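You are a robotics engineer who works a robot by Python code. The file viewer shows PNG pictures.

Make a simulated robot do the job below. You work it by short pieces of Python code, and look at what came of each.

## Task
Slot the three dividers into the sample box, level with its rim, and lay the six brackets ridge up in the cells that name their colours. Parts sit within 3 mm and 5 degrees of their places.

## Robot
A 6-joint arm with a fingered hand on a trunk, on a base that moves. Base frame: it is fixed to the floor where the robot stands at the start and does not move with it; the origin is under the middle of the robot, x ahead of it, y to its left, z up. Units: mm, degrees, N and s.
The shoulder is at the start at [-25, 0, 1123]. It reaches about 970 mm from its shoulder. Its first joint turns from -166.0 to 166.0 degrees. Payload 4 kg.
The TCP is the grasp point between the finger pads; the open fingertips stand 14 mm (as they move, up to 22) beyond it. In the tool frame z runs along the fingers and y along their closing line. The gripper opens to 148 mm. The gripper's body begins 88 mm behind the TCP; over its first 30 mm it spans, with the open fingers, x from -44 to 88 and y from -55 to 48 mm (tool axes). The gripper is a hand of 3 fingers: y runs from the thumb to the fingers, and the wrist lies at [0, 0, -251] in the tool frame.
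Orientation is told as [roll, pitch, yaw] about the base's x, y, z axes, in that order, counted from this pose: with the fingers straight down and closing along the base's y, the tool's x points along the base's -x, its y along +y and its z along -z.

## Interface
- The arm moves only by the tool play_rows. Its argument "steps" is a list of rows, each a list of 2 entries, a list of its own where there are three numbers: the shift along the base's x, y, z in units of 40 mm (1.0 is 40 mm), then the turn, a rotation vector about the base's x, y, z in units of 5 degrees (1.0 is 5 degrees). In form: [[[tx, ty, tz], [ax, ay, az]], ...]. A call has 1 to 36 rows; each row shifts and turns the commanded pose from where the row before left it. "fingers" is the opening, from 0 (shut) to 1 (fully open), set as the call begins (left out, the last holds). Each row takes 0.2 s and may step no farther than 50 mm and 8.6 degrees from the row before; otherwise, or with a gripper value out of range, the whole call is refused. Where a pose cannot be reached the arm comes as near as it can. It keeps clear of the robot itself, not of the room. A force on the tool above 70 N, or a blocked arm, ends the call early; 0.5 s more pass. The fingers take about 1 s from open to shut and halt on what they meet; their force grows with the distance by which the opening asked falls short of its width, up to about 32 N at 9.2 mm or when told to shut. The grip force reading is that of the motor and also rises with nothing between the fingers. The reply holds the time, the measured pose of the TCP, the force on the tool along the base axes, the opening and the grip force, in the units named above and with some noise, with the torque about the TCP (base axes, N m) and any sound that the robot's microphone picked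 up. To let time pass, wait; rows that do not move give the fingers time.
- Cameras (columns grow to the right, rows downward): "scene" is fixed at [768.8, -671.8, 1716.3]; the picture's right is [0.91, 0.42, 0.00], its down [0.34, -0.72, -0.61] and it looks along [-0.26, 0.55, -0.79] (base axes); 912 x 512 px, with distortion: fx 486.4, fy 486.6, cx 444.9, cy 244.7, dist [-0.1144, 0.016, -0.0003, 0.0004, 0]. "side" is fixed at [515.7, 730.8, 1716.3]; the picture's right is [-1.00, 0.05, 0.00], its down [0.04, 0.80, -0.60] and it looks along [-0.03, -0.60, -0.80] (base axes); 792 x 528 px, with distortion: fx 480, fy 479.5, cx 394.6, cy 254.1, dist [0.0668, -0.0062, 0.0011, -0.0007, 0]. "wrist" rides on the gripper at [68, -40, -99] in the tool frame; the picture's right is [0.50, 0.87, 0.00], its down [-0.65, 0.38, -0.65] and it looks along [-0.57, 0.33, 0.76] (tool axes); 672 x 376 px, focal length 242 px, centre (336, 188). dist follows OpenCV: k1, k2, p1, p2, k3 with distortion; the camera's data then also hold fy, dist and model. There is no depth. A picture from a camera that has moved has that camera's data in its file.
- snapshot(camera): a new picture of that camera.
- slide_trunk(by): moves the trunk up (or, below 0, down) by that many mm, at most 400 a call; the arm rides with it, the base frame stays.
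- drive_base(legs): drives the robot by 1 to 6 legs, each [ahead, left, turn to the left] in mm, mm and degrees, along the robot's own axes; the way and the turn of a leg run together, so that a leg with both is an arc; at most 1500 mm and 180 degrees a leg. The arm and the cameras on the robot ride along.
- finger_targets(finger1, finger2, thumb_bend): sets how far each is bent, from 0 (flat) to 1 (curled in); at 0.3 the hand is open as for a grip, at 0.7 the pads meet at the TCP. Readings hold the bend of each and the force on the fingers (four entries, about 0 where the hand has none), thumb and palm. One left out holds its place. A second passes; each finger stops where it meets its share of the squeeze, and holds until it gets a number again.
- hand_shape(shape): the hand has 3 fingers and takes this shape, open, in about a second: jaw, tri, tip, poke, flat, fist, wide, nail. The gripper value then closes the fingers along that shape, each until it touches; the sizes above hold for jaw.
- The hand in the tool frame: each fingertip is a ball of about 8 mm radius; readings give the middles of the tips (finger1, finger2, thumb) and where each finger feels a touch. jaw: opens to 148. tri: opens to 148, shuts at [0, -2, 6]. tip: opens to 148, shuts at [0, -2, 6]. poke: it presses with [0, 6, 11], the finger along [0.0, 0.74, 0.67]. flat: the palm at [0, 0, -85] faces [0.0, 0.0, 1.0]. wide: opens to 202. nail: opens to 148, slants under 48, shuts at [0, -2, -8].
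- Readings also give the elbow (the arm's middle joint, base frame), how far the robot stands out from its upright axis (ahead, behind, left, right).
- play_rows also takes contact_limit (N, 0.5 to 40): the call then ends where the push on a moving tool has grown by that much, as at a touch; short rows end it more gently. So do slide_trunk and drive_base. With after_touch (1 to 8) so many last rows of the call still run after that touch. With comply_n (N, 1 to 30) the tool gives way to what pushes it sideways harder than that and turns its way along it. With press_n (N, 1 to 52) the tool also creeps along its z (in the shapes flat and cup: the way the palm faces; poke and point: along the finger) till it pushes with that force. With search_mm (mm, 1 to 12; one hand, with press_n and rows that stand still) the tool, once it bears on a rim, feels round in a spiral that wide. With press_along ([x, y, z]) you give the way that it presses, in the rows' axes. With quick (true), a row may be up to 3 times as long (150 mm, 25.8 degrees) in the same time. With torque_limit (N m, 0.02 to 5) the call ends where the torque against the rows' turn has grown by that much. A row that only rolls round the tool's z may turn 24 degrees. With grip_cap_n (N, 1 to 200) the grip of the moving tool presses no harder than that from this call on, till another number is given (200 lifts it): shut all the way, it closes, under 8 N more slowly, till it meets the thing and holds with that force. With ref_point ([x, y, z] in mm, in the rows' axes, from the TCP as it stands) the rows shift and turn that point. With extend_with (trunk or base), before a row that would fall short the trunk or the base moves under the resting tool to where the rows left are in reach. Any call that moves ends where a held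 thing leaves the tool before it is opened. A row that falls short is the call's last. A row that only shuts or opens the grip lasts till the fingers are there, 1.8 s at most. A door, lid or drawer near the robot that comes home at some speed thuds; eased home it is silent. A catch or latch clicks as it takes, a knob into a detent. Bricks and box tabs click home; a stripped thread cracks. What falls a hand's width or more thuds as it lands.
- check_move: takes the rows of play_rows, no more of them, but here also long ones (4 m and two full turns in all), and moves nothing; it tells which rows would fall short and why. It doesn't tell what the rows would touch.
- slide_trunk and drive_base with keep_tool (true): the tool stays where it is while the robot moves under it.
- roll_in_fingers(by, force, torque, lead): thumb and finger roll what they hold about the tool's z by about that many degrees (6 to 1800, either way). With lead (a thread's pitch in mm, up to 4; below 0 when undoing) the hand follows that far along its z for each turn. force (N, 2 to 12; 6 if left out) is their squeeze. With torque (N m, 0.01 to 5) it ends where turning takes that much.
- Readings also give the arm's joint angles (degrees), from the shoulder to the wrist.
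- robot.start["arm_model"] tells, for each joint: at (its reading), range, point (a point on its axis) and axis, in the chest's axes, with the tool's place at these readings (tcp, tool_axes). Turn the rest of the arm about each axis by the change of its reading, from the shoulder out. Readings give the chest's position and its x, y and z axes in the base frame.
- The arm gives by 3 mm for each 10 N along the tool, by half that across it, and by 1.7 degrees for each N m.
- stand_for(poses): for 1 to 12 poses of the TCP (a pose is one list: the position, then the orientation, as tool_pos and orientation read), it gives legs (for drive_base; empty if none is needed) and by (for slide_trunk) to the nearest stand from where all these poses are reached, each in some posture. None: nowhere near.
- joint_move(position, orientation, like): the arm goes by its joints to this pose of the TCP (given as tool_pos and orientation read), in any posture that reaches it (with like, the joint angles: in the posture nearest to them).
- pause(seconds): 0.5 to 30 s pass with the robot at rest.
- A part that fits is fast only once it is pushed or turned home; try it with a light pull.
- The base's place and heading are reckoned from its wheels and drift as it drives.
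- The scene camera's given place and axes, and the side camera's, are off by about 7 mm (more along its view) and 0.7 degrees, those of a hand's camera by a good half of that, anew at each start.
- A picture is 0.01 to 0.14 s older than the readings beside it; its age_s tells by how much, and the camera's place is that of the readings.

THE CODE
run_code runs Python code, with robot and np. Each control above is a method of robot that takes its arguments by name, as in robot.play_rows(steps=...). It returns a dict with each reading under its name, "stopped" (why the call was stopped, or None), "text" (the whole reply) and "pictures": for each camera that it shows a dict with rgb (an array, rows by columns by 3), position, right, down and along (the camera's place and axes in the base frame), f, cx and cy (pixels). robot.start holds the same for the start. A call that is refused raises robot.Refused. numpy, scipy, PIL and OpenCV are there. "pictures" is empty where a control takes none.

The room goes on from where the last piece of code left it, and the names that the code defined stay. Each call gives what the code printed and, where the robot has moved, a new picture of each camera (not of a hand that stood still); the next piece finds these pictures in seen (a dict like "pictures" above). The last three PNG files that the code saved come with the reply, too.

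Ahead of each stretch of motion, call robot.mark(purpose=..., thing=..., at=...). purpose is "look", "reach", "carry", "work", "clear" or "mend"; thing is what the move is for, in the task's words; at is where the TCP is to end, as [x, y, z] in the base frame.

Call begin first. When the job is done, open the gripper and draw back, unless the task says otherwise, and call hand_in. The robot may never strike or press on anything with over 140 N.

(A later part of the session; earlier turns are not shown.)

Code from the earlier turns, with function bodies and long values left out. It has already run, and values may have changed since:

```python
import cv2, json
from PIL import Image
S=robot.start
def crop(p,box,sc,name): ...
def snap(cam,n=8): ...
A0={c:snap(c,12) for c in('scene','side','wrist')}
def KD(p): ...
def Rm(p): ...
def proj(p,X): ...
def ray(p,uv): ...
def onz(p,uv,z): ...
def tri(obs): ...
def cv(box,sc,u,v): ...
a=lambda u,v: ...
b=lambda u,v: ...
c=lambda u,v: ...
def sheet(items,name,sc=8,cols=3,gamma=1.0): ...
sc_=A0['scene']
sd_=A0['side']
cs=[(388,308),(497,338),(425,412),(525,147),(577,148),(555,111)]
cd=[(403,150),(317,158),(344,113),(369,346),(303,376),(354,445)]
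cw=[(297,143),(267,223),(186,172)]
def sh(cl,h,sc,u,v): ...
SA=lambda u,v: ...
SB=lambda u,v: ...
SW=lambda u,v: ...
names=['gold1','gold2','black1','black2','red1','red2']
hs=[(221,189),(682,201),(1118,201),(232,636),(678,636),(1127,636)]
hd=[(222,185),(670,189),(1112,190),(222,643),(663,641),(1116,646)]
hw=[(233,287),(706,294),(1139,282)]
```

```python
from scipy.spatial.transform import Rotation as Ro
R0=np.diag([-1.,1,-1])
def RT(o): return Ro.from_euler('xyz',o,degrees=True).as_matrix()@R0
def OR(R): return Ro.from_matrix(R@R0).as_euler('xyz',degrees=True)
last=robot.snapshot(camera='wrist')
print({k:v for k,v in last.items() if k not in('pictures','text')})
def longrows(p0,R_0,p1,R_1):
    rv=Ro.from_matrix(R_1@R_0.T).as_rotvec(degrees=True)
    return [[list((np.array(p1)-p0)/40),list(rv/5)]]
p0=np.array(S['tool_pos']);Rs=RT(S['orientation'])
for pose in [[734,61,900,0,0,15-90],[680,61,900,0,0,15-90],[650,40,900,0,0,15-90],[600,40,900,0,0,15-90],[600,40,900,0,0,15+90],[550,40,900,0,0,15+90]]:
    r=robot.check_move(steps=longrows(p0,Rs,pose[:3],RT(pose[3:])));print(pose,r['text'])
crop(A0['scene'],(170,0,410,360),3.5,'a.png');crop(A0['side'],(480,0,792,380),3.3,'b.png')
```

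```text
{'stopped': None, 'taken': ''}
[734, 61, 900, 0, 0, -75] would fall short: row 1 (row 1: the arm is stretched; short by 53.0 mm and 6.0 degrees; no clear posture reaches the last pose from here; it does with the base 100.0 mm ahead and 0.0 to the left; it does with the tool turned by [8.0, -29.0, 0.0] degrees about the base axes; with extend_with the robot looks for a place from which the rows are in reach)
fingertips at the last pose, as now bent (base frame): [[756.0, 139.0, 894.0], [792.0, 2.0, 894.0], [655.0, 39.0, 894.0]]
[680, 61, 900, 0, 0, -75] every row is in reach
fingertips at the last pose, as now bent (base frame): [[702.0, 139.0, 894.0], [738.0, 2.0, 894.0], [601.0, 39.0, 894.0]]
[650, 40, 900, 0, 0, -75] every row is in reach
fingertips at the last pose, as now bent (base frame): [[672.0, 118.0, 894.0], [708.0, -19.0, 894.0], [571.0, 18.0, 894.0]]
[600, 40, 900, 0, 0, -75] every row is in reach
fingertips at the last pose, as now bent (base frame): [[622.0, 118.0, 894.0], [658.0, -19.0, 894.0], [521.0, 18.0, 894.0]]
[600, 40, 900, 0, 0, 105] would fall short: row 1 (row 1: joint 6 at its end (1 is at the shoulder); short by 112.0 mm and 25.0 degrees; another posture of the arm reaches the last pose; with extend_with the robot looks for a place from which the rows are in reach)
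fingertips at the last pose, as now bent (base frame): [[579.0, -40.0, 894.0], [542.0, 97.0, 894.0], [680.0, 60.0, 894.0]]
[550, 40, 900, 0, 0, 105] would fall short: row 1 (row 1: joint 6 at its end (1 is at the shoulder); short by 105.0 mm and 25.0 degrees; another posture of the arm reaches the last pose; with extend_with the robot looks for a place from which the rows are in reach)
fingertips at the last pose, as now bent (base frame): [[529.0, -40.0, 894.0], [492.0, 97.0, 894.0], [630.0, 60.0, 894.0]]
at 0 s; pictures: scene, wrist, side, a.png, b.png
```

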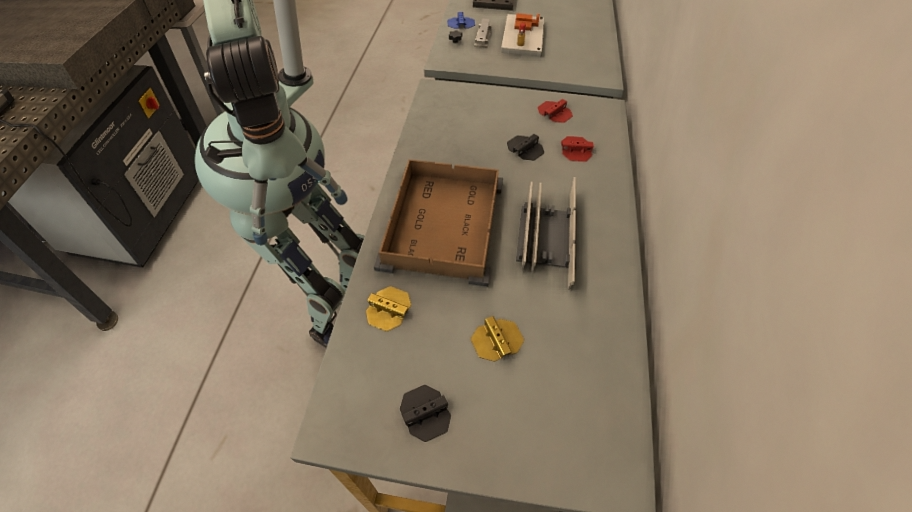

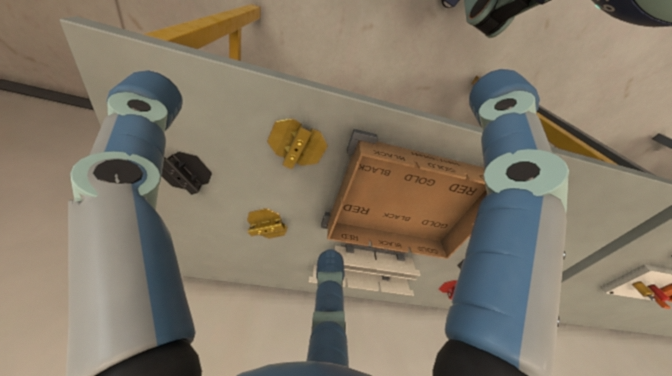

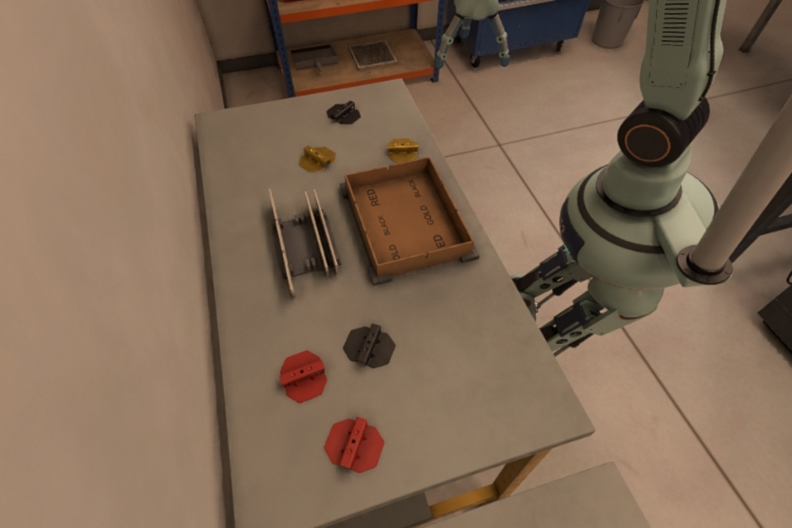

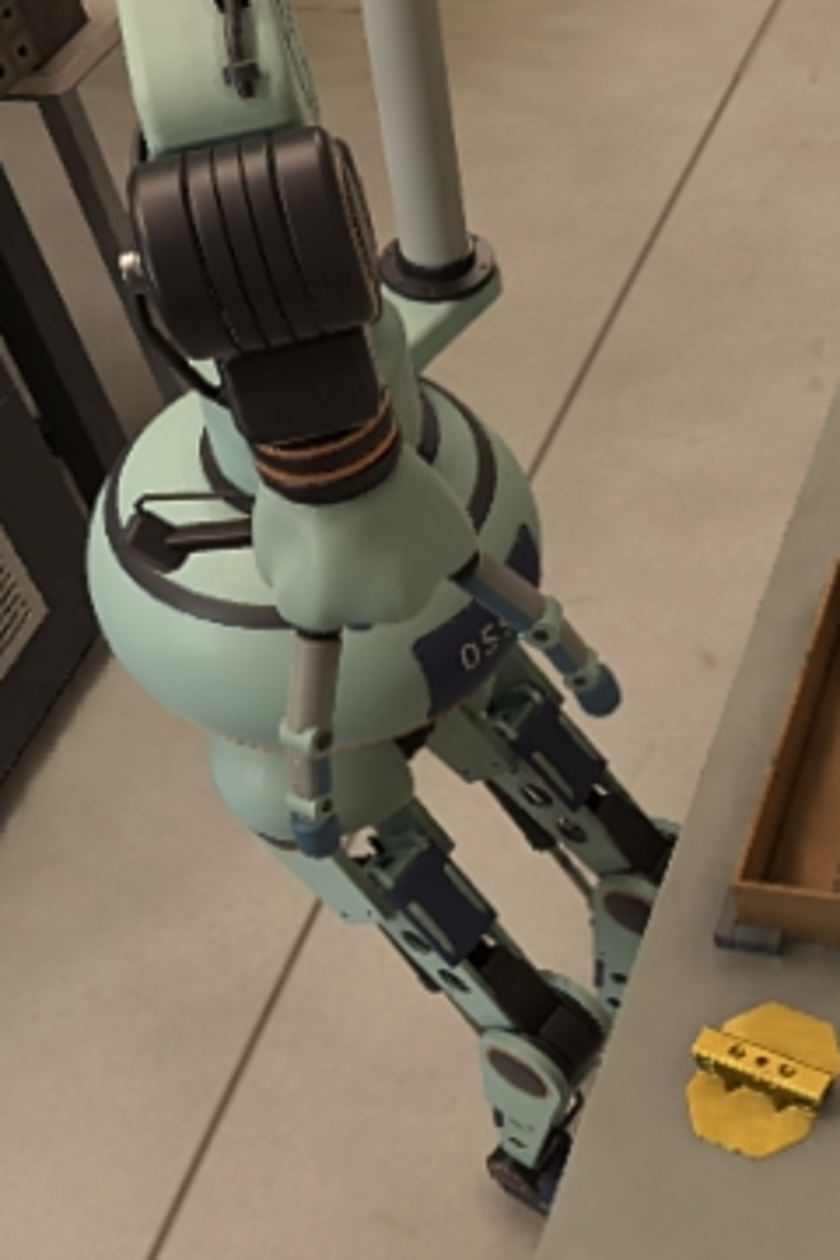

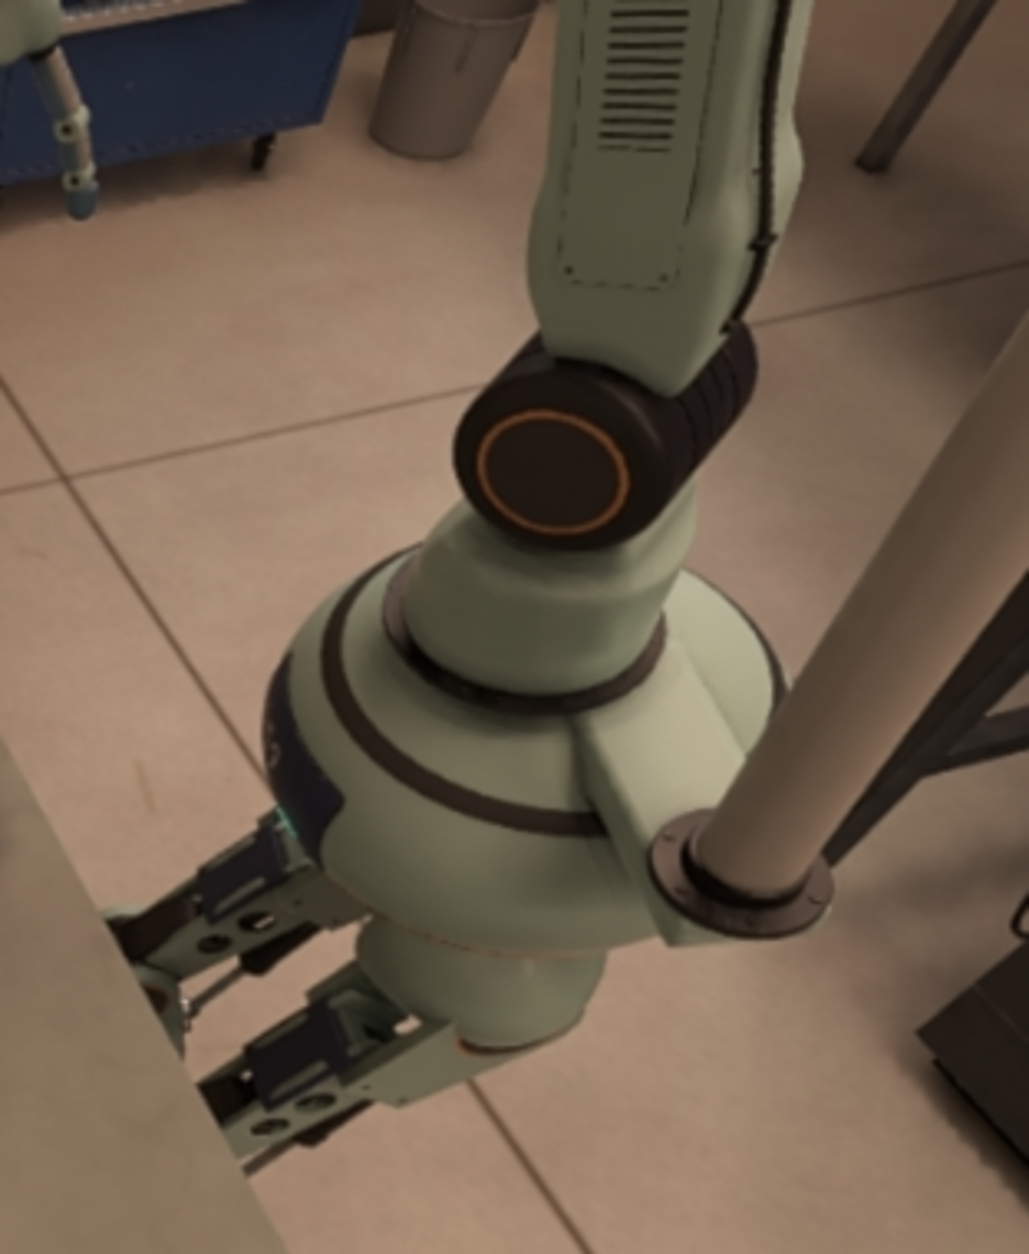

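```python
l=ray(sd_,[(560,215),(718,212)]);m=ray(sc_,[(196,160),(324,160)])
d1=l.mean(0);d1/=np.linalg.norm(d1);d2=m.mean(0);d2/=np.linalg.norm(d2)
A=np.zeros((3,3));bb=np.zeros(3)
for p,d in((sd_,d1),(sc_,d2)):
    M=np.eye(3)-np.outer(d,d);A+=M;bb+=M@p['position']
C=np.linalg.solve(A,bb);print('bulb',C,[np.linalg.norm(np.cross(C-p['position'],d)) for p,ds in((sd_,l),(sc_,m)) for d in ds])
for z in(845,850):
  print(onz(sc_,[(292,458),(421,79),(350,286)],z),onz(sd_,[(402,79),(594,431),(512,280)],z))
print('knee',tri([(sc_,(317,305)),(sd_,(524,300))]))
AM=S['arm_model']
def fk(q,chest_p,chest_R):
    R=np.eye(3);t=np.zeros(3)
    for i in range(7):
        if i==2: continue
        ax=np.array(AM['axis'][i]);ax/=np.linalg.norm(ax);pt=np.array(AM['point'][i])
        Ri=Ro.from_rotvec(ax*np.radians(q[i]-AM['at'][i])).as_matrix()
        t=R@(pt-Ri@pt)+t;R=R@Ri
    p=R@np.array(AM['tcp'])+t;Rt=R@np.array(AM['tool_axes']).T
    return chest_p+chest_R@p,chest_R@Rt
from scipy.optimize import least_squares
CP=np.array(S['chest position']);CR=np.array(S['chest axes']).T
print(fk(S['joint angles'],CP,CR))
def ik(p,R,cp,cR,q0=(0,30,0,80,0,65,-20)):
    def f(x):
        q=[x[0],x[1],0,*x[2:]];pp,RR=fk(q,cp,cR);return np.r_[pp-p,Ro.from_matrix(RR@R.T).as_rotvec()*300]
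    r=least_squares(f,[q0[0],q0[1],*q0[3:]]);return r.x,np.abs(r.fun).max()
for dx,dy in((100,10),(115,15)):
  print(dx,dy)
  for n,p,y in[('long',(734,61,895),-75),('longup',(734,61,990),-75),('red1',(668,364,865),-75),('red2',(572,492,865),-75),('black1',(610,-429,865),-75),('cellnl',(378,62,865),-75),('cellnlup',(378,62,960),-75),('cellnr',(428,-120,865),-75)]:
    print(n,ik(np.array(p),RT([0,0,y]),CP+[dx,dy,0],CR))
```

```text
bulb [-87.6 -12.3 840.5] [np.float64(158.3737319600959), np.float64(165.89035801467017), np.float64(161.84626422981083), np.float64(168.99729781704366)]
[[ 443.2 -602.2  845. ]
 [ 143.5  487.5  845. ]
 [ 349.8 -253.9  845. ]] [[ 426.6 -592.1  845. ]
 [ 153.8  484.1  845. ]
 [ 232.2  163.5  845. ]]
[[ 445.1 -602.6  850. ]
 [ 147.1  480.8  850. ]
 [ 352.2 -256.3  850. ]] [[ 427.1 -584.5  850. ]
 [ 155.9  485.5  850. ]
 [ 233.9  166.7  850. ]]
knee (array([  29.6, -107.1,  302.8]), [array([0.5, 0.2]), array([ 0.5, -0.2])])
(array([ 299.8, -282.6, 1121. ]), array([[-1., -0.,  0.],
       [-0.,  1.,  0.],
       [-0.,  0., -1.]]))
100 10
long (array([ -4.4,  51.8,  59.6,  -0.7,  60.9, -10.3]), np.float64(1.8982383529832002e-13))
longup (array([ -4.5,  45.6,  55.5,  -0.6,  71.2, -10.4]), np.float64(1.7053025658242404e-13))
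red1 (array([-30.9,  61.6,  46.6,  -4.4,  65.2,  17.5]), np.float64(3.183231456205249e-12))
red2 (array([-44.2,  63. ,  45.9,  -5.9,  65.6,  31.4]), np.float64(2.8421709430404007e-13))
black1 (array([ 39.6,  62.9,  45.3,   5.4,  65.9, -56.5]), np.float64(1.1564225133042783e-09))
cellnl (array([ -9.6,  17.9, 141.8,  -5.8,  12.7,   0.2]), np.float64(1.2244614903286758e-11))
cellnlup (array([-10. ,   1.6, 139.6,  -2.6,  31.2,  -2.9]), np.float64(3.410605131648481e-13))
cellnr (array([ 20.4,  23.2, 129.3,   7.7,  20.4, -42.5]), np.float64(1.4267698134062812e-11))
115 15
long (array([ -4. ,  49. ,  65.3,  -0.6,  58. , -10.7]), np.float64(2.2737367544323206e-13))
longup (array([ -4.1,  42.5,  61.6,  -0.6,  68.2, -10.7]), np.float64(1.4017587091075256e-10))
red1 (array([-31.2,  58.1,  54.1,  -4.6,  61.3,  18.1]), np.float64(2.027222185814158e-13))
red2 (array([-44.8,  59.7,  53. ,  -6.2,  61.9,  32.4]), np.float64(1.864464138634503e-10))
black1 (array([ 40.7,  61. ,  49.6,   5.6,  63.7, -57.9]), np.float64(1.0766143532237038e-10))
cellnl (array([ -9.1,  16.9, 144.5,  -6.4,  11. ,   0.3]), np.float64(6.343725544866174e-11))
cellnlup (array([ -9.5,  -0.3, 142.3,  -2.5,  30.4,  -3.4]), np.float64(1.7053025658242404e-13))
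cellnr (array([ 22. ,  22.3, 131.5,   8.8,  19.1, -45.1]), np.float64(1.1368683772161603e-13))
at 0 s; pictures: none, as the robot has not moved
```

```python
LOG=[]
def show(r):
    ks=['time_s','stopped','tool_pos','orientation','contact_force','ft_torque','grip_width','finger_force','finger forces','fingertips','joint angles','robot x, y, heading','chest position']
    print({k:r.get(k) for k in ks});ex={k:v for k,v in r.items() if k not in ks+['pictures','text','shape','bend','elbow','trunk travel left (down, up)','stands out','chest axes']}
    if ex: print('  extra',ex)
robot.mark(purpose='reach',thing='long divider',at=[399,-272,1121])
r=robot.drive_base(legs=[[98,10,0]]);print(r['text']);last=r
V={}
def views(name,cams=('wrist',),n=8):
    for c_ in cams:
        q=snap(c_,n);q['state']={k:last.get(k) for k in('tool_pos','orientation','joint angles','chest position','chest axes','fingertips')};V[name+'_'+c_]=q
views('v1',('wrist','scene','side'))
print(V['v1_wrist']['position'])
```

```text
time_s: 1.7
tool_pos: [396.6, -272.5, 1121.5]
orientation: [0.0, -0.3, 0.0]
contact_force: [0.6, -0.4, 0.0]
ft_torque: [-0.01, -0.02, 0.03]
grip_width: 147.9
finger_force: 0.1
shape: jaw
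bend: [0.3, 0.3, 0.3]
finger forces: [0.0, 0.0, 0.0, 0.1, 0.0, 0.0]
fingertips: [[71.7, 41.0, 6.3], [-71.3, 40.7, 6.0], [-0.2, -82.0, 6.5]]
joint angles: [44.4, 4.5, 0.0, 105.1, 6.0, 65.0, -136.7]
elbow: [166.2, -37.4, 1482.5]
trunk travel left (down, up): [-273.0, 44.0]
robot x, y, heading: [96.1, 9.5, 0.0]
stands out: [384.0, 280.0, 350.0, 375.0]
chest position: [38.8, 10.4, 1127.5]
chest axes: [[0.991, 0.0006, -0.1342], [-0.0006, 1.0, 0.0001], [0.1342, 0.0, 0.991]]
[ 326.9 -312.5 1220.4]
at 2 s; pictures: scene, wrist, side
```

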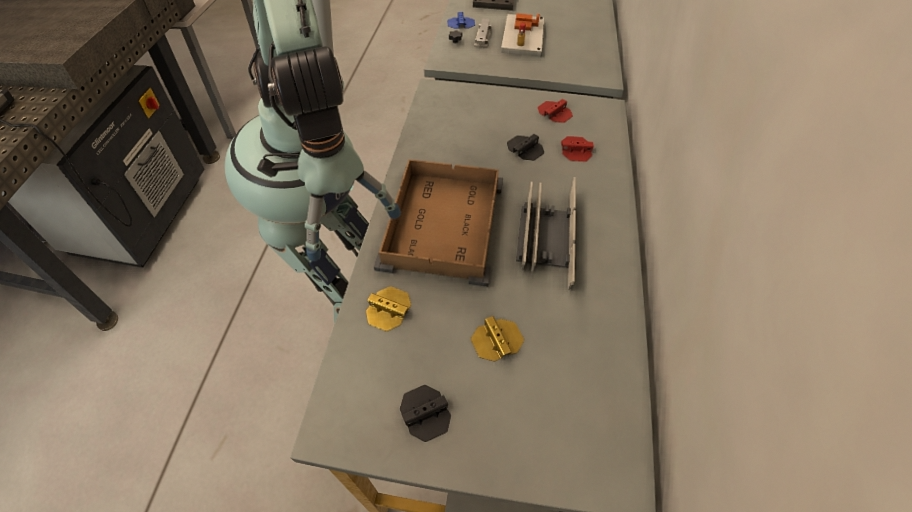

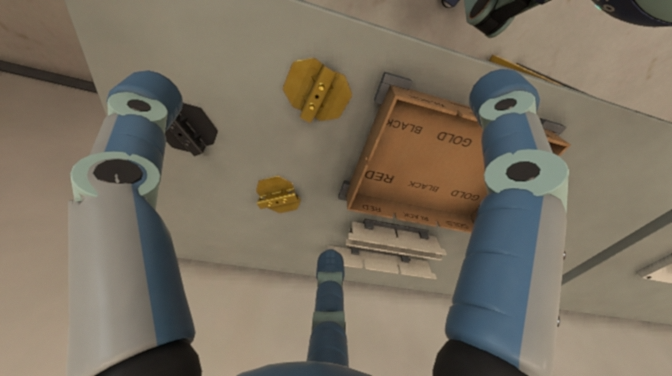

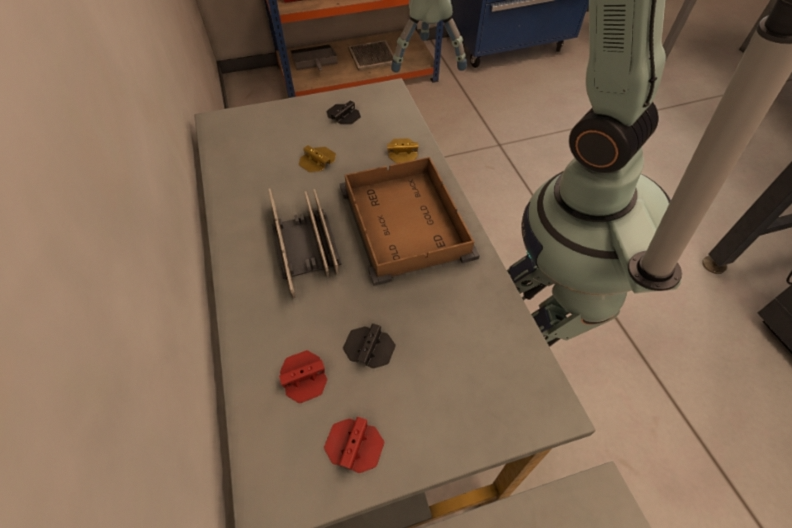

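```python
from scipy.spatial.transform import Slerp
from scipy.interpolate import PchipInterpolator
CMD={'p':np.array([395.0,-272.5,1121.5]),'R':RT([0,-0.3,0])}
def pose_from_cam(p):
    # tool pose from the wrist camera's nominal data
    Rc=Rm(p);Rt=Rc.T@RCT;return p['position']-Rt@PCT,Rt
w0=S['pictures']['wrist']
PCT=np.array([68.,-40,-99]);
_r=np.array([.5,np.sqrt(3)/2,0]);_a=np.array([-.57,.33,.76]);
RCT=Rm(w0)@RT(S['orientation']);print(RCT.round(4).tolist(),(RT(S['orientation']).T@(w0['position']-S['tool_pos'])).round(2).tolist())
def mkrows(wps,v=40,w=7.5,start=None,ease=True,minrows=2):
    st=start or CMD
    ps=[st['p']]+[np.array(a,float) for a,_ in wps];Rs=[st['R']]+[(RT(o) if np.ndim(o)==1 else o) for _,o in wps]
    seg=[max(np.linalg.norm(ps[i+1]-ps[i])/v,Ro.from_matrix(Rs[i+1]@Rs[i].T).magnitude()*57.3/w,1e-3) for i in range(len(wps))]
    T=np.r_[0,np.cumsum(seg)];f=PchipInterpolator(T,np.array(ps));sl=Slerp(T,Ro.from_matrix(np.array(Rs)))
    n=max(minrows,int(np.ceil(T[-1]))+(2 if ease and T[-1]>2 else 0))
    while True:
        wts=np.ones(n)
        if ease and n>=4: wts[0]=wts[-1]=.35;wts[1]=wts[-2]=.75
        s=np.clip(np.r_[0,np.cumsum(wts)]/wts.sum()*T[-1],0,T[-1]);P=f(s);Q=sl(s)
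        dp=np.diff(P,axis=0);dr=np.array([(Q[i+1]*Q[i].inv()).as_rotvec(degrees=True) for i in range(n)])
        if np.linalg.norm(dp,axis=1).max()<=49 and np.linalg.norm(dr,axis=1).max()<=8.5:break
        n+=1
    return [[(dp[i]/40).tolist(),(dr[i]/5).tolist()] for i in range(n)],ps[-1],Rs[-1]
Z=[[0,0,0],[0,0,0]]
def go(wps,v=40,w=7.5,still=0,quiet=False,ease=True,check=True,minrows=2,**kw):
    global last
    rows,p,R=mkrows(wps,v,w,ease=ease,minrows=minrows);rows+=[Z]*still
    assert len(rows)<=36,len(rows)
    if check:
        t=robot.check_move(steps=rows)['text']
        if not t.startswith('every row'): print('CHECK:',t);raise RuntimeError('not in reach')
    r=robot.play_rows(steps=rows,**kw);last=r;LOG.append(r['text'])
    if r['stopped']: CMD['p']=np.array(r['tool_pos']);CMD['R']=RT(r['orientation'])
    else: CMD['p']=p;CMD['R']=R
    if not quiet: show(r);print('  cmd',CMD['p'],OR(CMD['R']))
    return r
robot.mark(purpose='reach',thing='long divider',at=[734,61,890])
go([((480,-140,1050),(0,0,-15))],still=1)
views('v2',('wrist',))
print(pose_from_cam(V['v2_wrist'])[0],OR(pose_from_cam(V['v2_wrist'])[1]))
crop(V['v2_wrist'],(0,0,672,376),2.2,'a.png')
```

```text
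[[0.5008, 0.8656, -0.0021], [-0.6577, 0.3789, -0.6511], [-0.5628, 0.3274, 0.759]] [67.46, -40.6, -98.54]
{'time_s': 3.4, 'stopped': None, 'tool_pos': [481.9, -143.9, 1048.2], 'orientation': [0.0, 0.0, -15.1], 'contact_force': [0.2, 0.2, 0.8], 'ft_torque': [-0.01, -0.01, -0.01], 'grip_width': 147.9, 'finger_force': 0.2, 'finger forces': [0.0, 0.1, 0.0, 0.1, 0.0, 0.0], 'fingertips': [[71.7, 41.0, 6.3], [-71.3, 40.7, 6.0], [-0.2, -82.0, 6.5]], 'joint angles': [21.7, 8.7, 0.0, 110.5, 3.5, 53.8, -98.5], 'robot x, y, heading': [96.4, 9.5, 0.0], 'chest position': [41.7, 10.3, 1127.4]}
  extra {"joints allow a turn about the tool's z of": [270.0, -70.0]}
  cmd [ 480. -140. 1050.] [  0.   0. -15.]
[ 482.4 -142.2 1048.1] [  0.1  -0.2 -15.1]
at 3 s; pictures: scene, wrist, side, a.png
```

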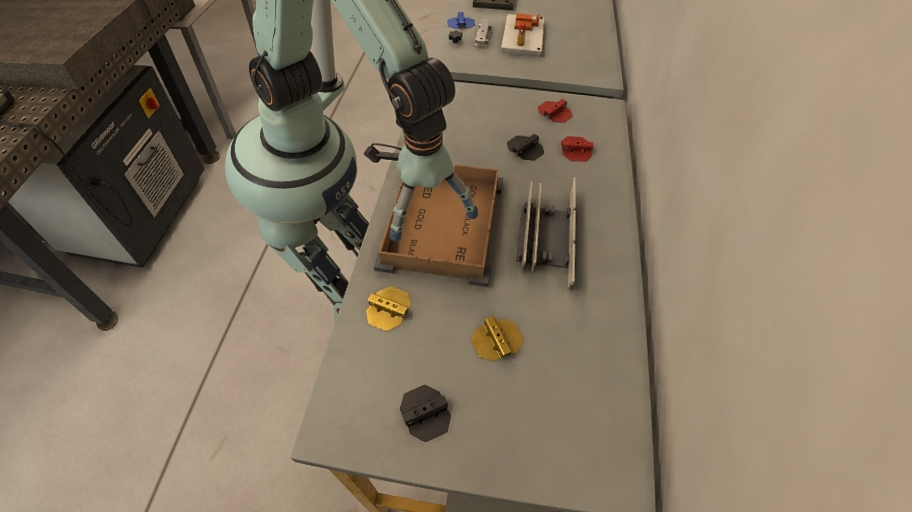

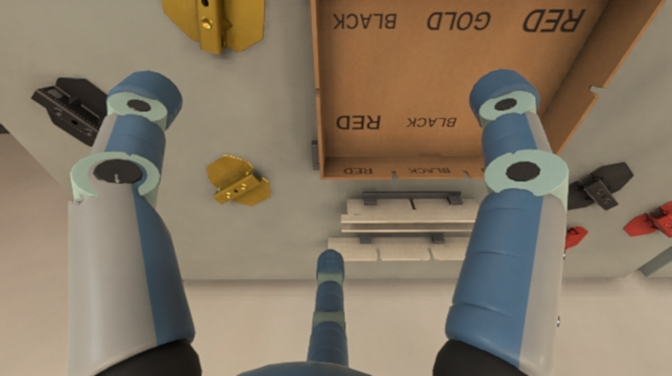

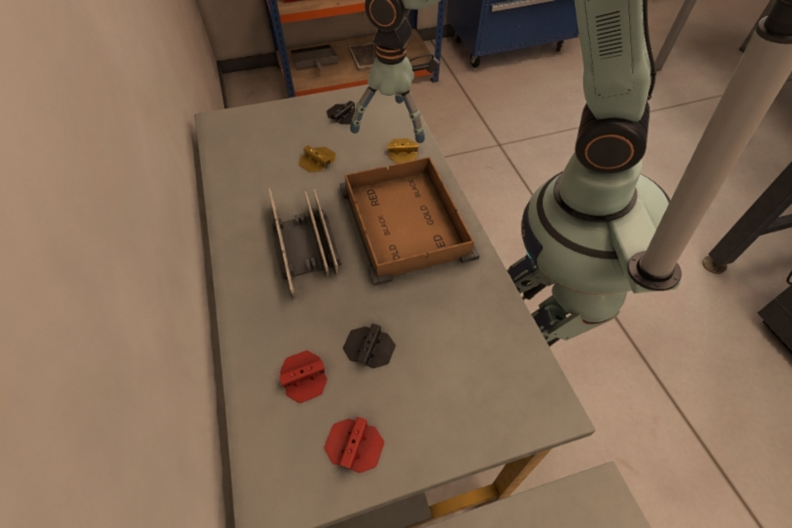

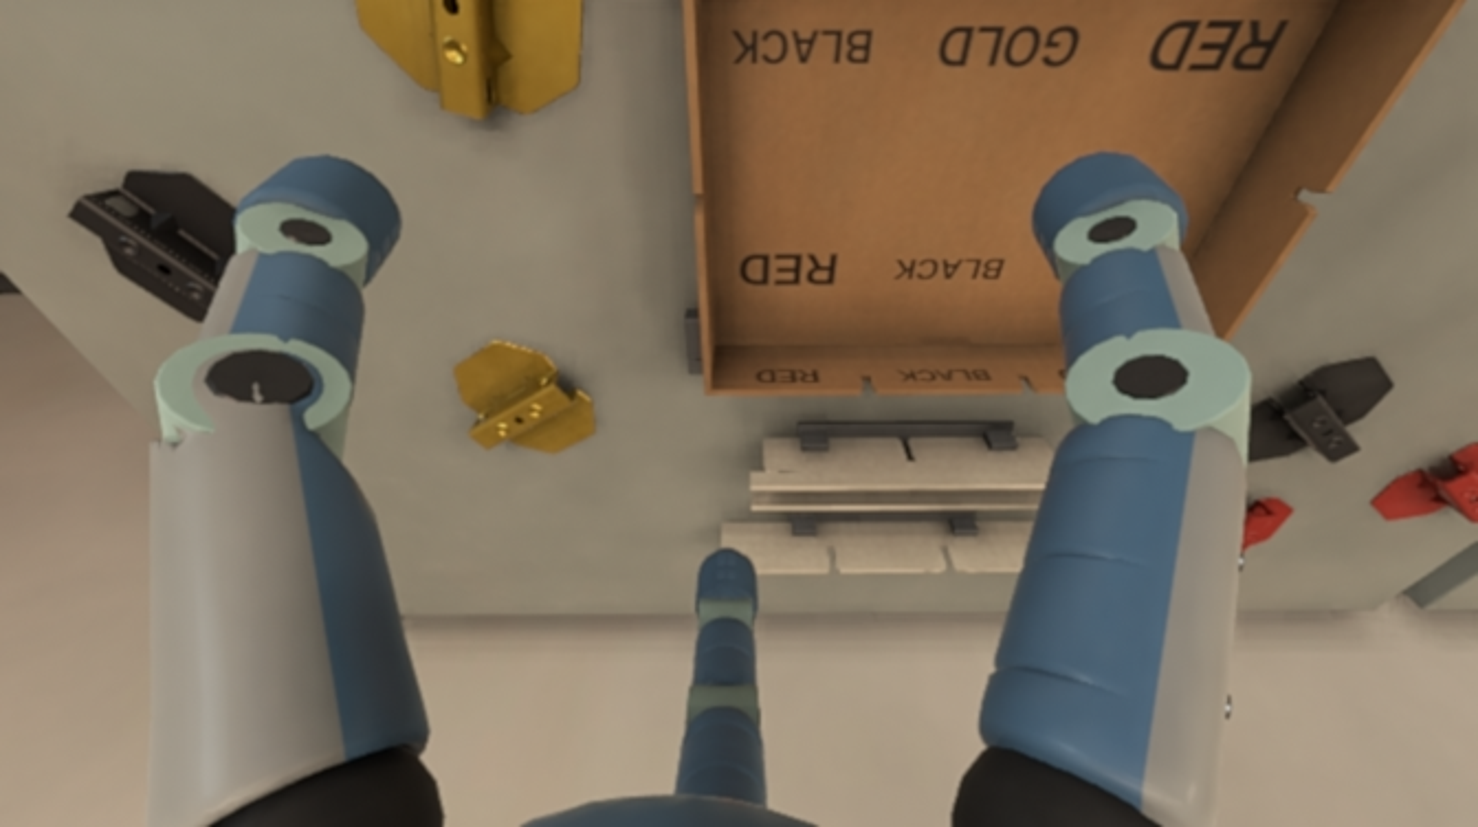

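```python
s_,c__=0.6533,0.7571
RCT=np.array([[.5,.8660254,0],[-.8660254*c__,.5*c__,-s_],[-.8660254*s_,.5*s_,c__]]);u,_,vv=np.linalg.svd(RCT);RCT=u@vv
PCT=np.array([68.3,-39.6,-99])
for i in range(4):
    p=robot.snapshot(camera='wrist')['pictures']['wrist'];a_,b_=pose_from_cam(p);print(a_,OR(b_).round(2).tolist(),p['age_s'])
go([((625,-15,1000),(0,0,-50))],still=2)
views('v3',('wrist','scene','side'))
a_,b_=pose_from_cam(V['v3_wrist']);print(a_,OR(b_).round(2).tolist())
crop(V['v3_wrist'],(0,0,672,376),2.2,'a.png')
```

```text
[ 482.2 -142.5 1047.8] [0.08, 0.01, -15.03] 0.049
[ 482.2 -142.5 1047.8] [0.08, 0.01, -15.03] 0.049
[ 482.2 -142.5 1047.8] [0.08, 0.01, -15.03] 0.049
[ 482.2 -142.5 1047.8] [0.08, 0.01, -15.03] 0.049
{'time_s': 5.4, 'stopped': None, 'tool_pos': [624.7, -18.1, 997.1], 'orientation': [-0.1, 0.0, -49.9], 'contact_force': [0.4, 0.4, -0.9], 'ft_torque': [0.0, 0.01, 0.01], 'grip_width': 147.9, 'finger_force': 0.0, 'finger forces': [0.0, 0.0, 0.1, 0.0, 0.2, 0.0], 'fingertips': [[71.7, 41.0, 6.3], [-71.3, 40.7, 6.0], [-0.2, -82.0, 6.5]], 'joint angles': [3.0, 27.5, 0.0, 88.2, 0.5, 56.8, -43.5], 'robot x, y, heading': [96.4, 9.5, 0.0], 'chest position': [41.5, 10.2, 1127.4]}
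  extra {'mean force': [0.33, 0.79, 0.37], "joints allow a turn about the tool's z of": [210.0, -130.0]}
  cmd [ 625.  -15. 1000.] [  0.   0. -50.]
[625.6 -17.1 999. ] [-0.07, 0.14, -49.76]
at 5 s; pictures: scene, wrist, side, a.png
```

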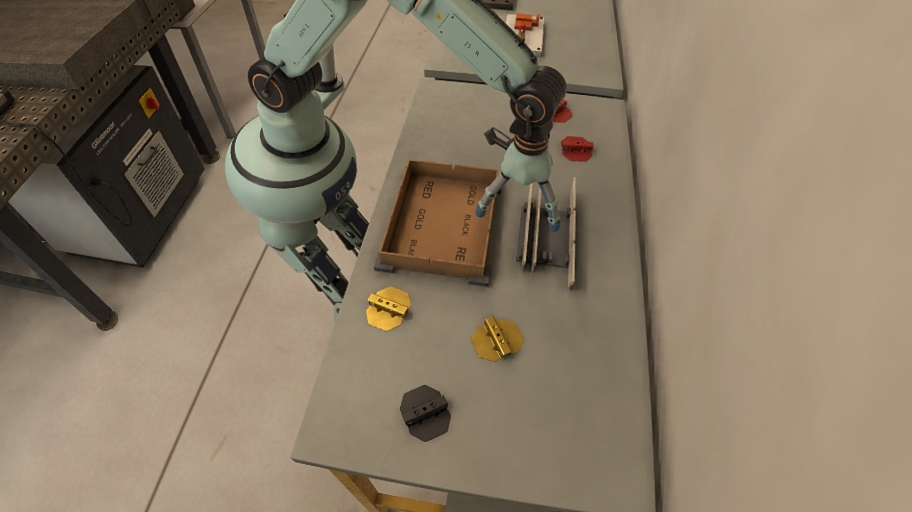

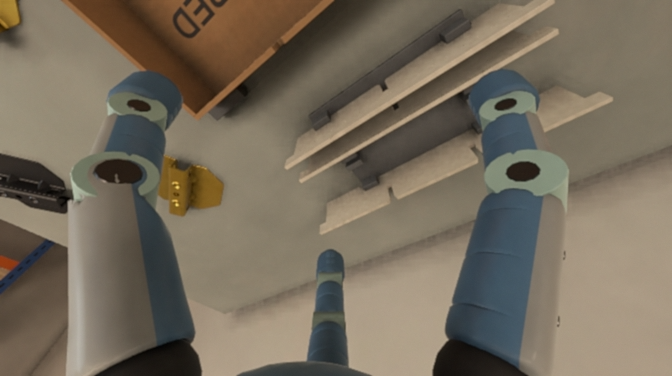

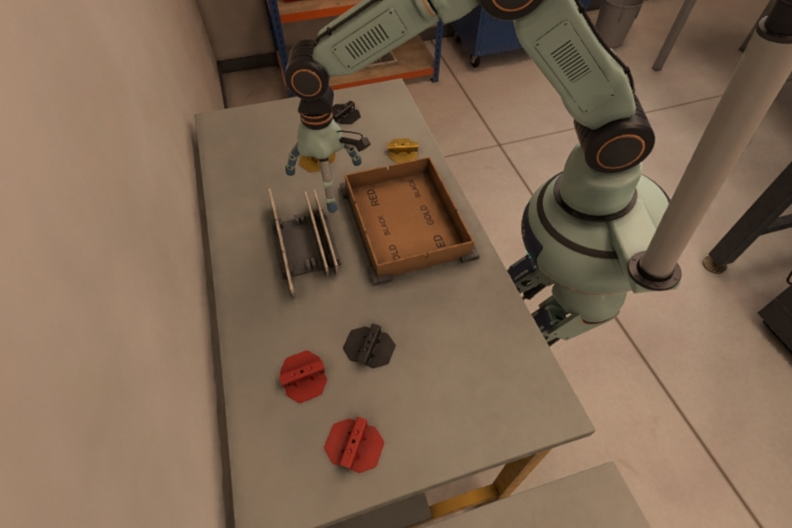

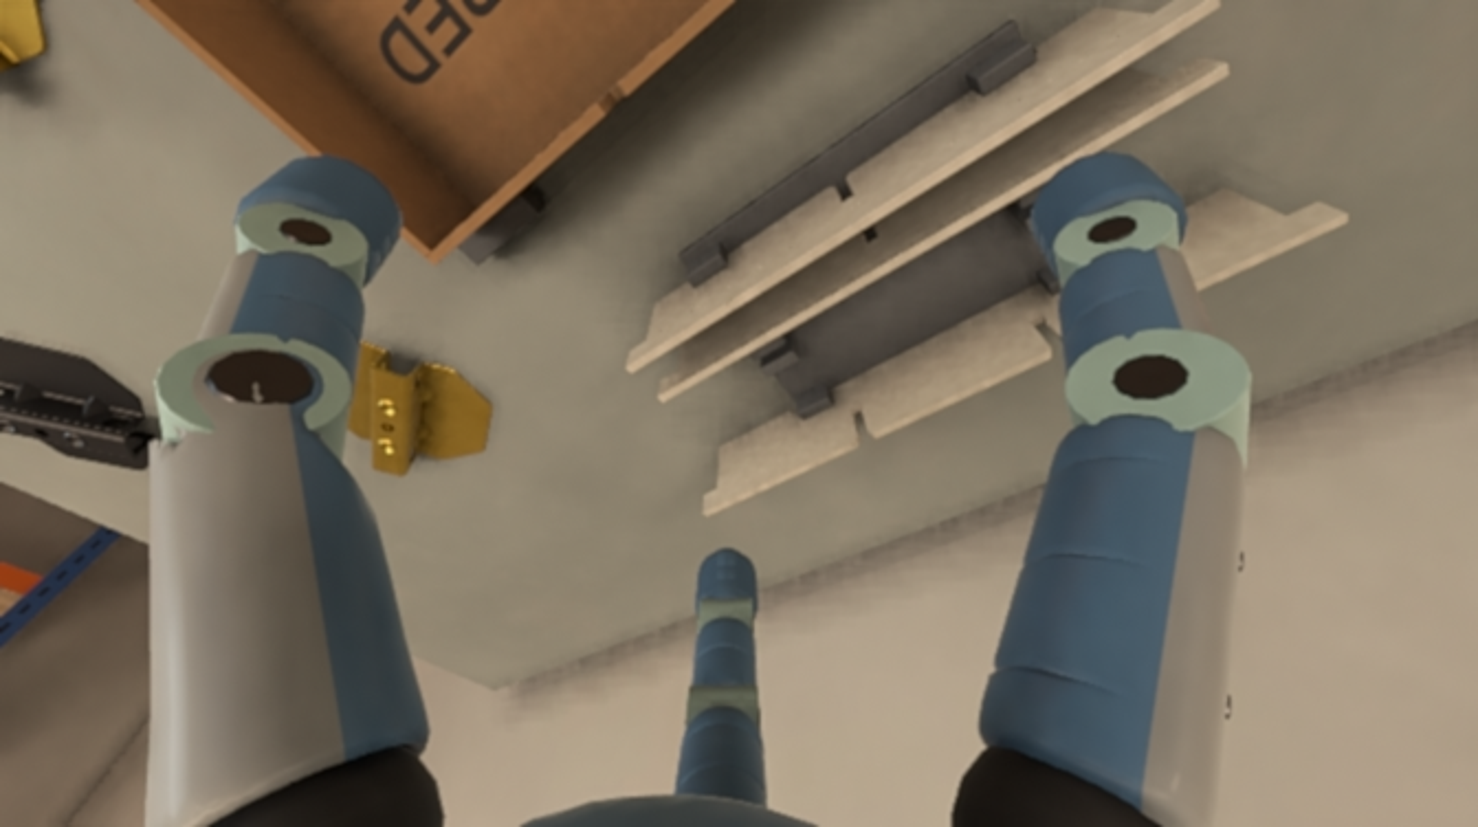

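```python
from PIL import ImageDraw
def zoom(p,box,sc,name,pts=None,lines=None,gamma=1.0,tick=10):
    arr=(255*(np.clip(p['rgb']/255.,0,1))**gamma).astype(np.uint8)
    im=Image.fromarray(arr).crop(box);im=im.resize((int(im.width*sc),int(im.height*sc)),Image.BICUBIC);d=ImageDraw.Draw(im)
    T=lambda q:((q[0]-box[0]+.5)*sc-.5,(q[1]-box[1]+.5)*sc-.5)
    if lines is not None:
        for L in lines: d.line([T(q) for q in L],fill=(0,255,0),width=1)
    if pts is not None:
        for q in pts:
            x,y=T(q);d.ellipse((x-2,y-2,x+2,y+2),outline=(255,0,255))
    if name: im.save(name)
    return im
zoom(V['v3_wrist'],(270,70,470,250),7,'a.png',gamma=.8)
zoom(V['v3_wrist'],(420,0,630,150),7,'b.png',gamma=.8)
zoom(V['v1_wrist'],(320,65,580,290),5,'c.png',gamma=.8)
```

```text
at 5 s; pictures: a.png, b.png, c.png
```

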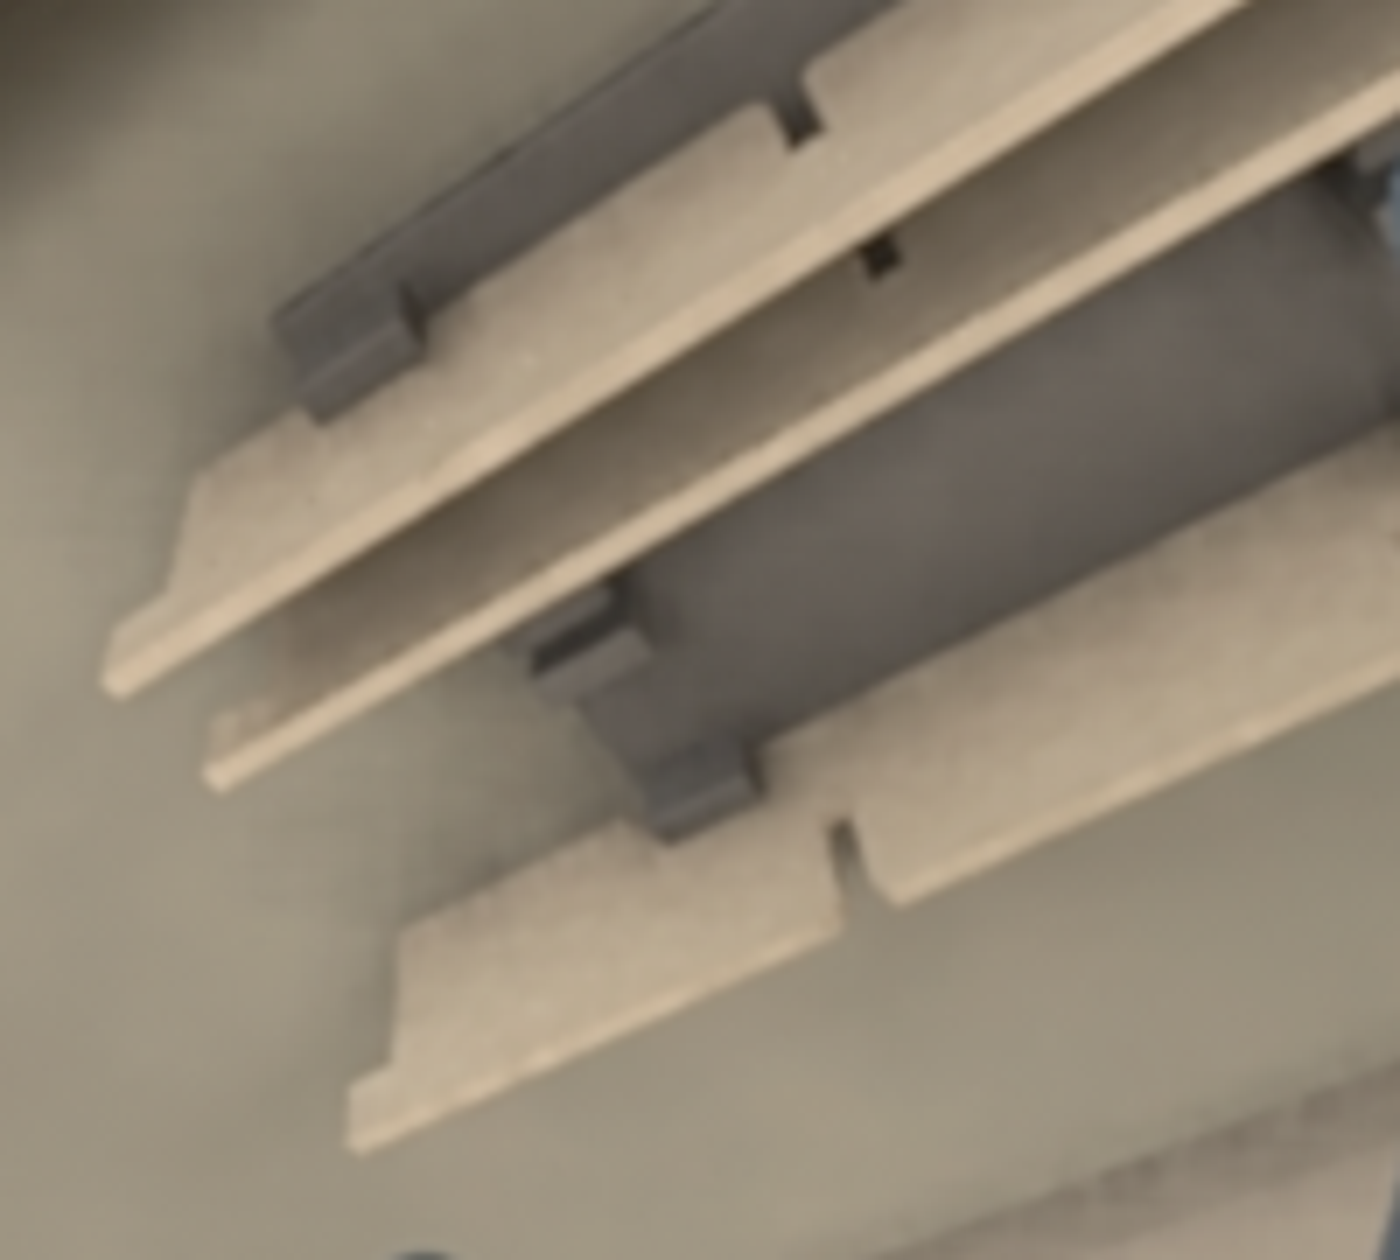

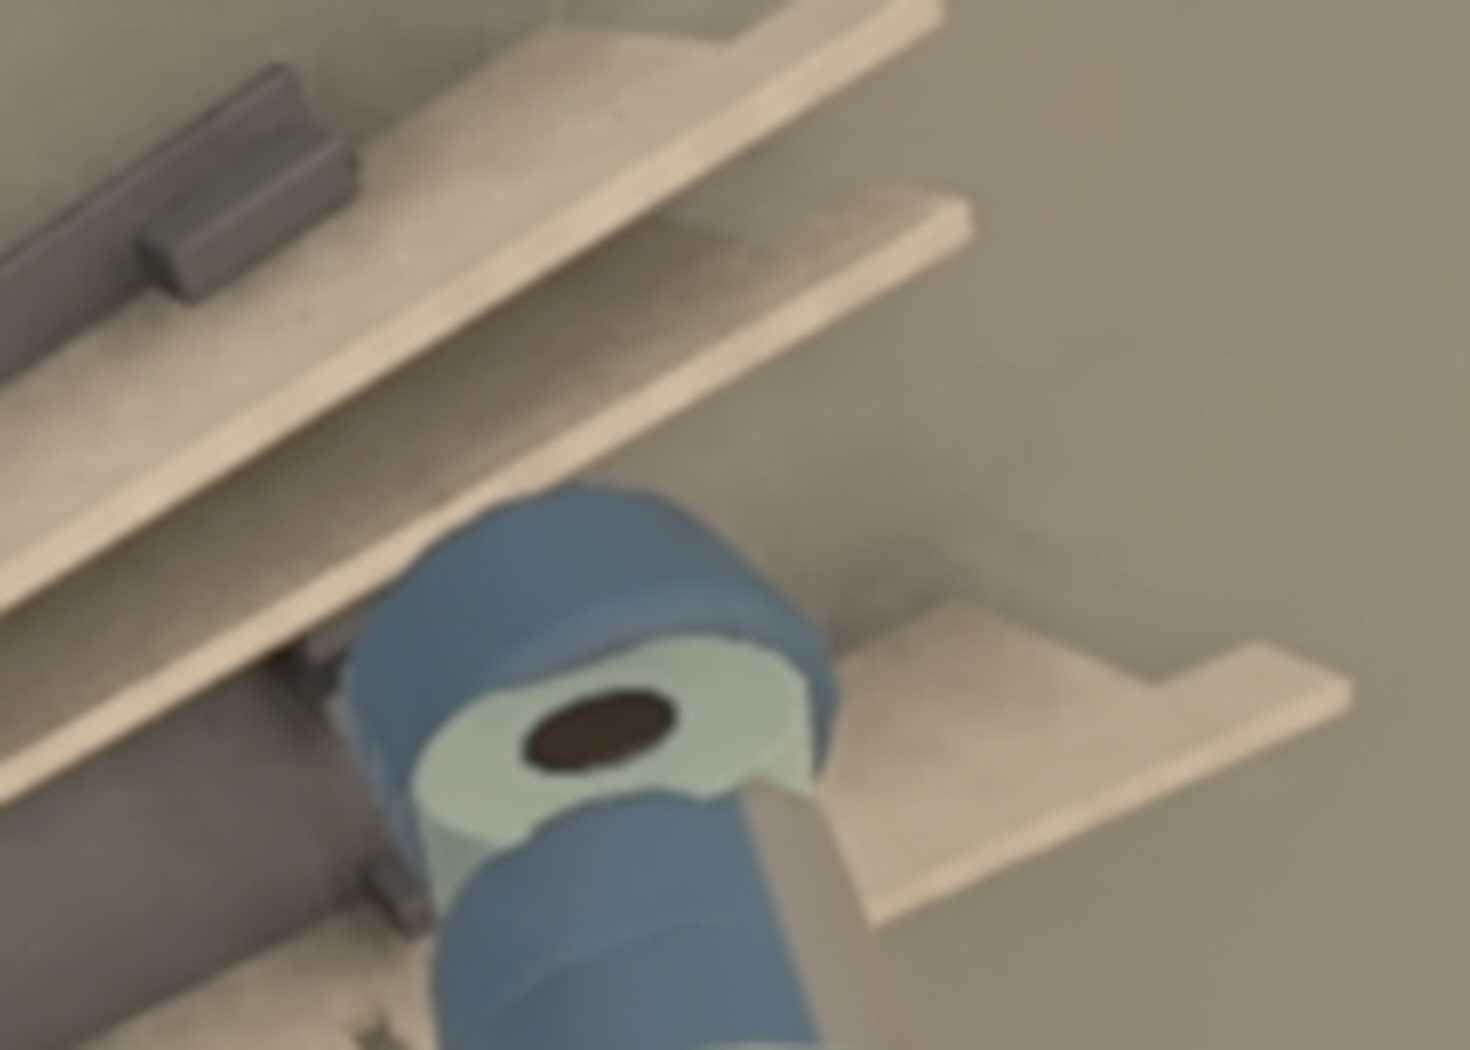

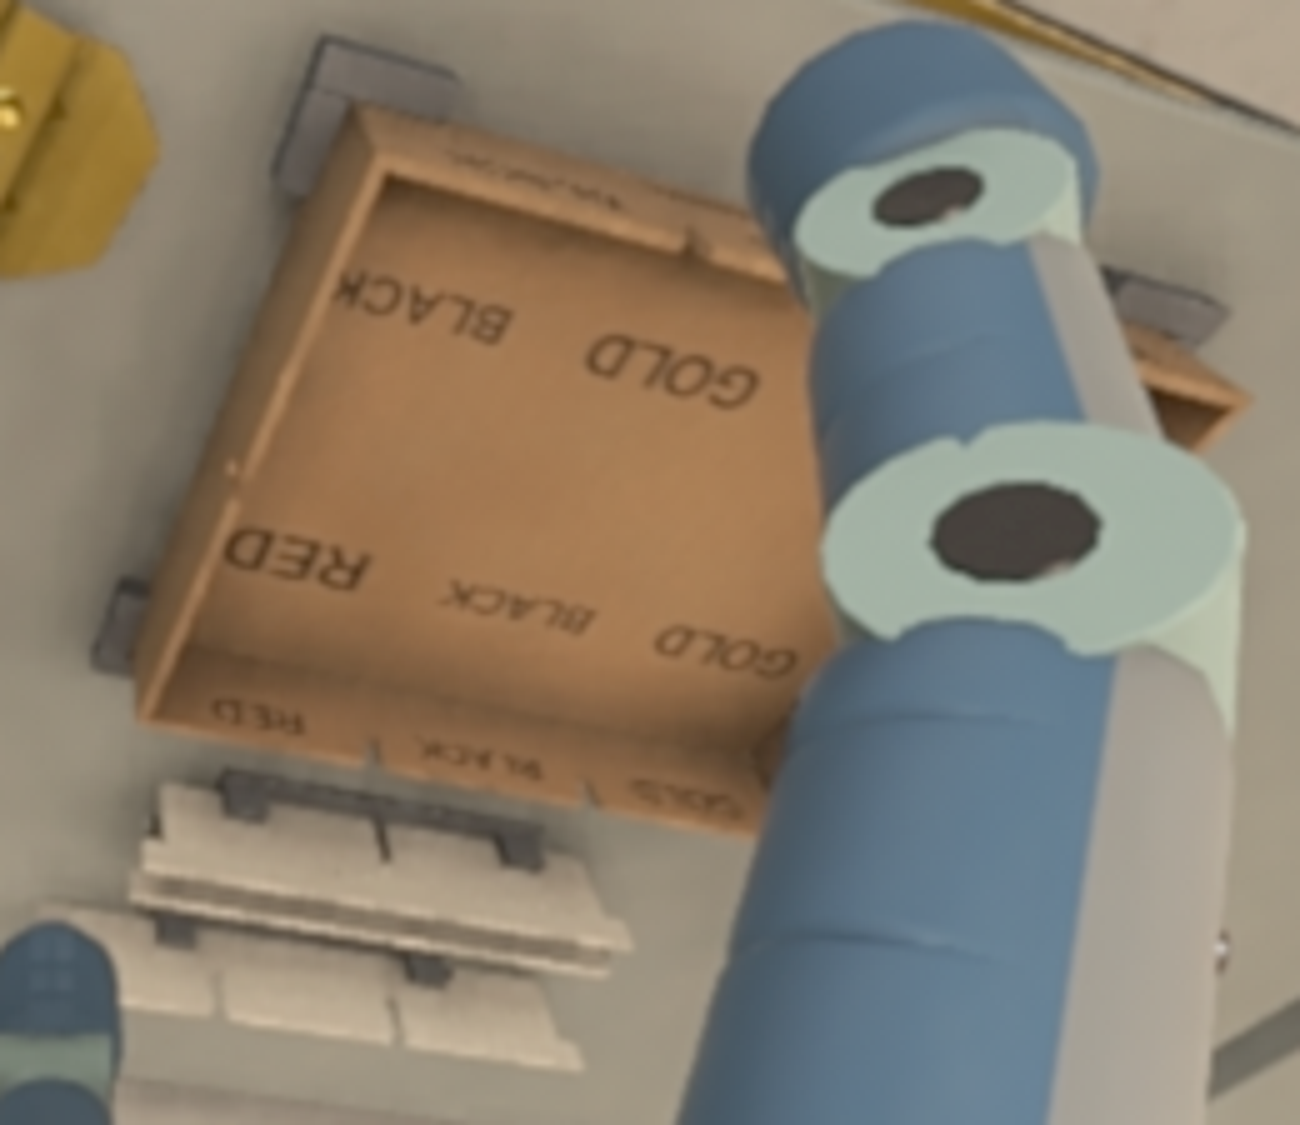

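```python
zoom(V['v2_wrist'],(300,70,500,275),6,'a.png',gamma=.8)
zoom(V['v2_wrist'],(540,40,672,250),5,'b.png',gamma=.8)
zoom(V['v3_wrist'],(150,0,340,135),7,'c.png',gamma=.8)
```

```text
at 5 s; pictures: a.png, b.png, c.png
```

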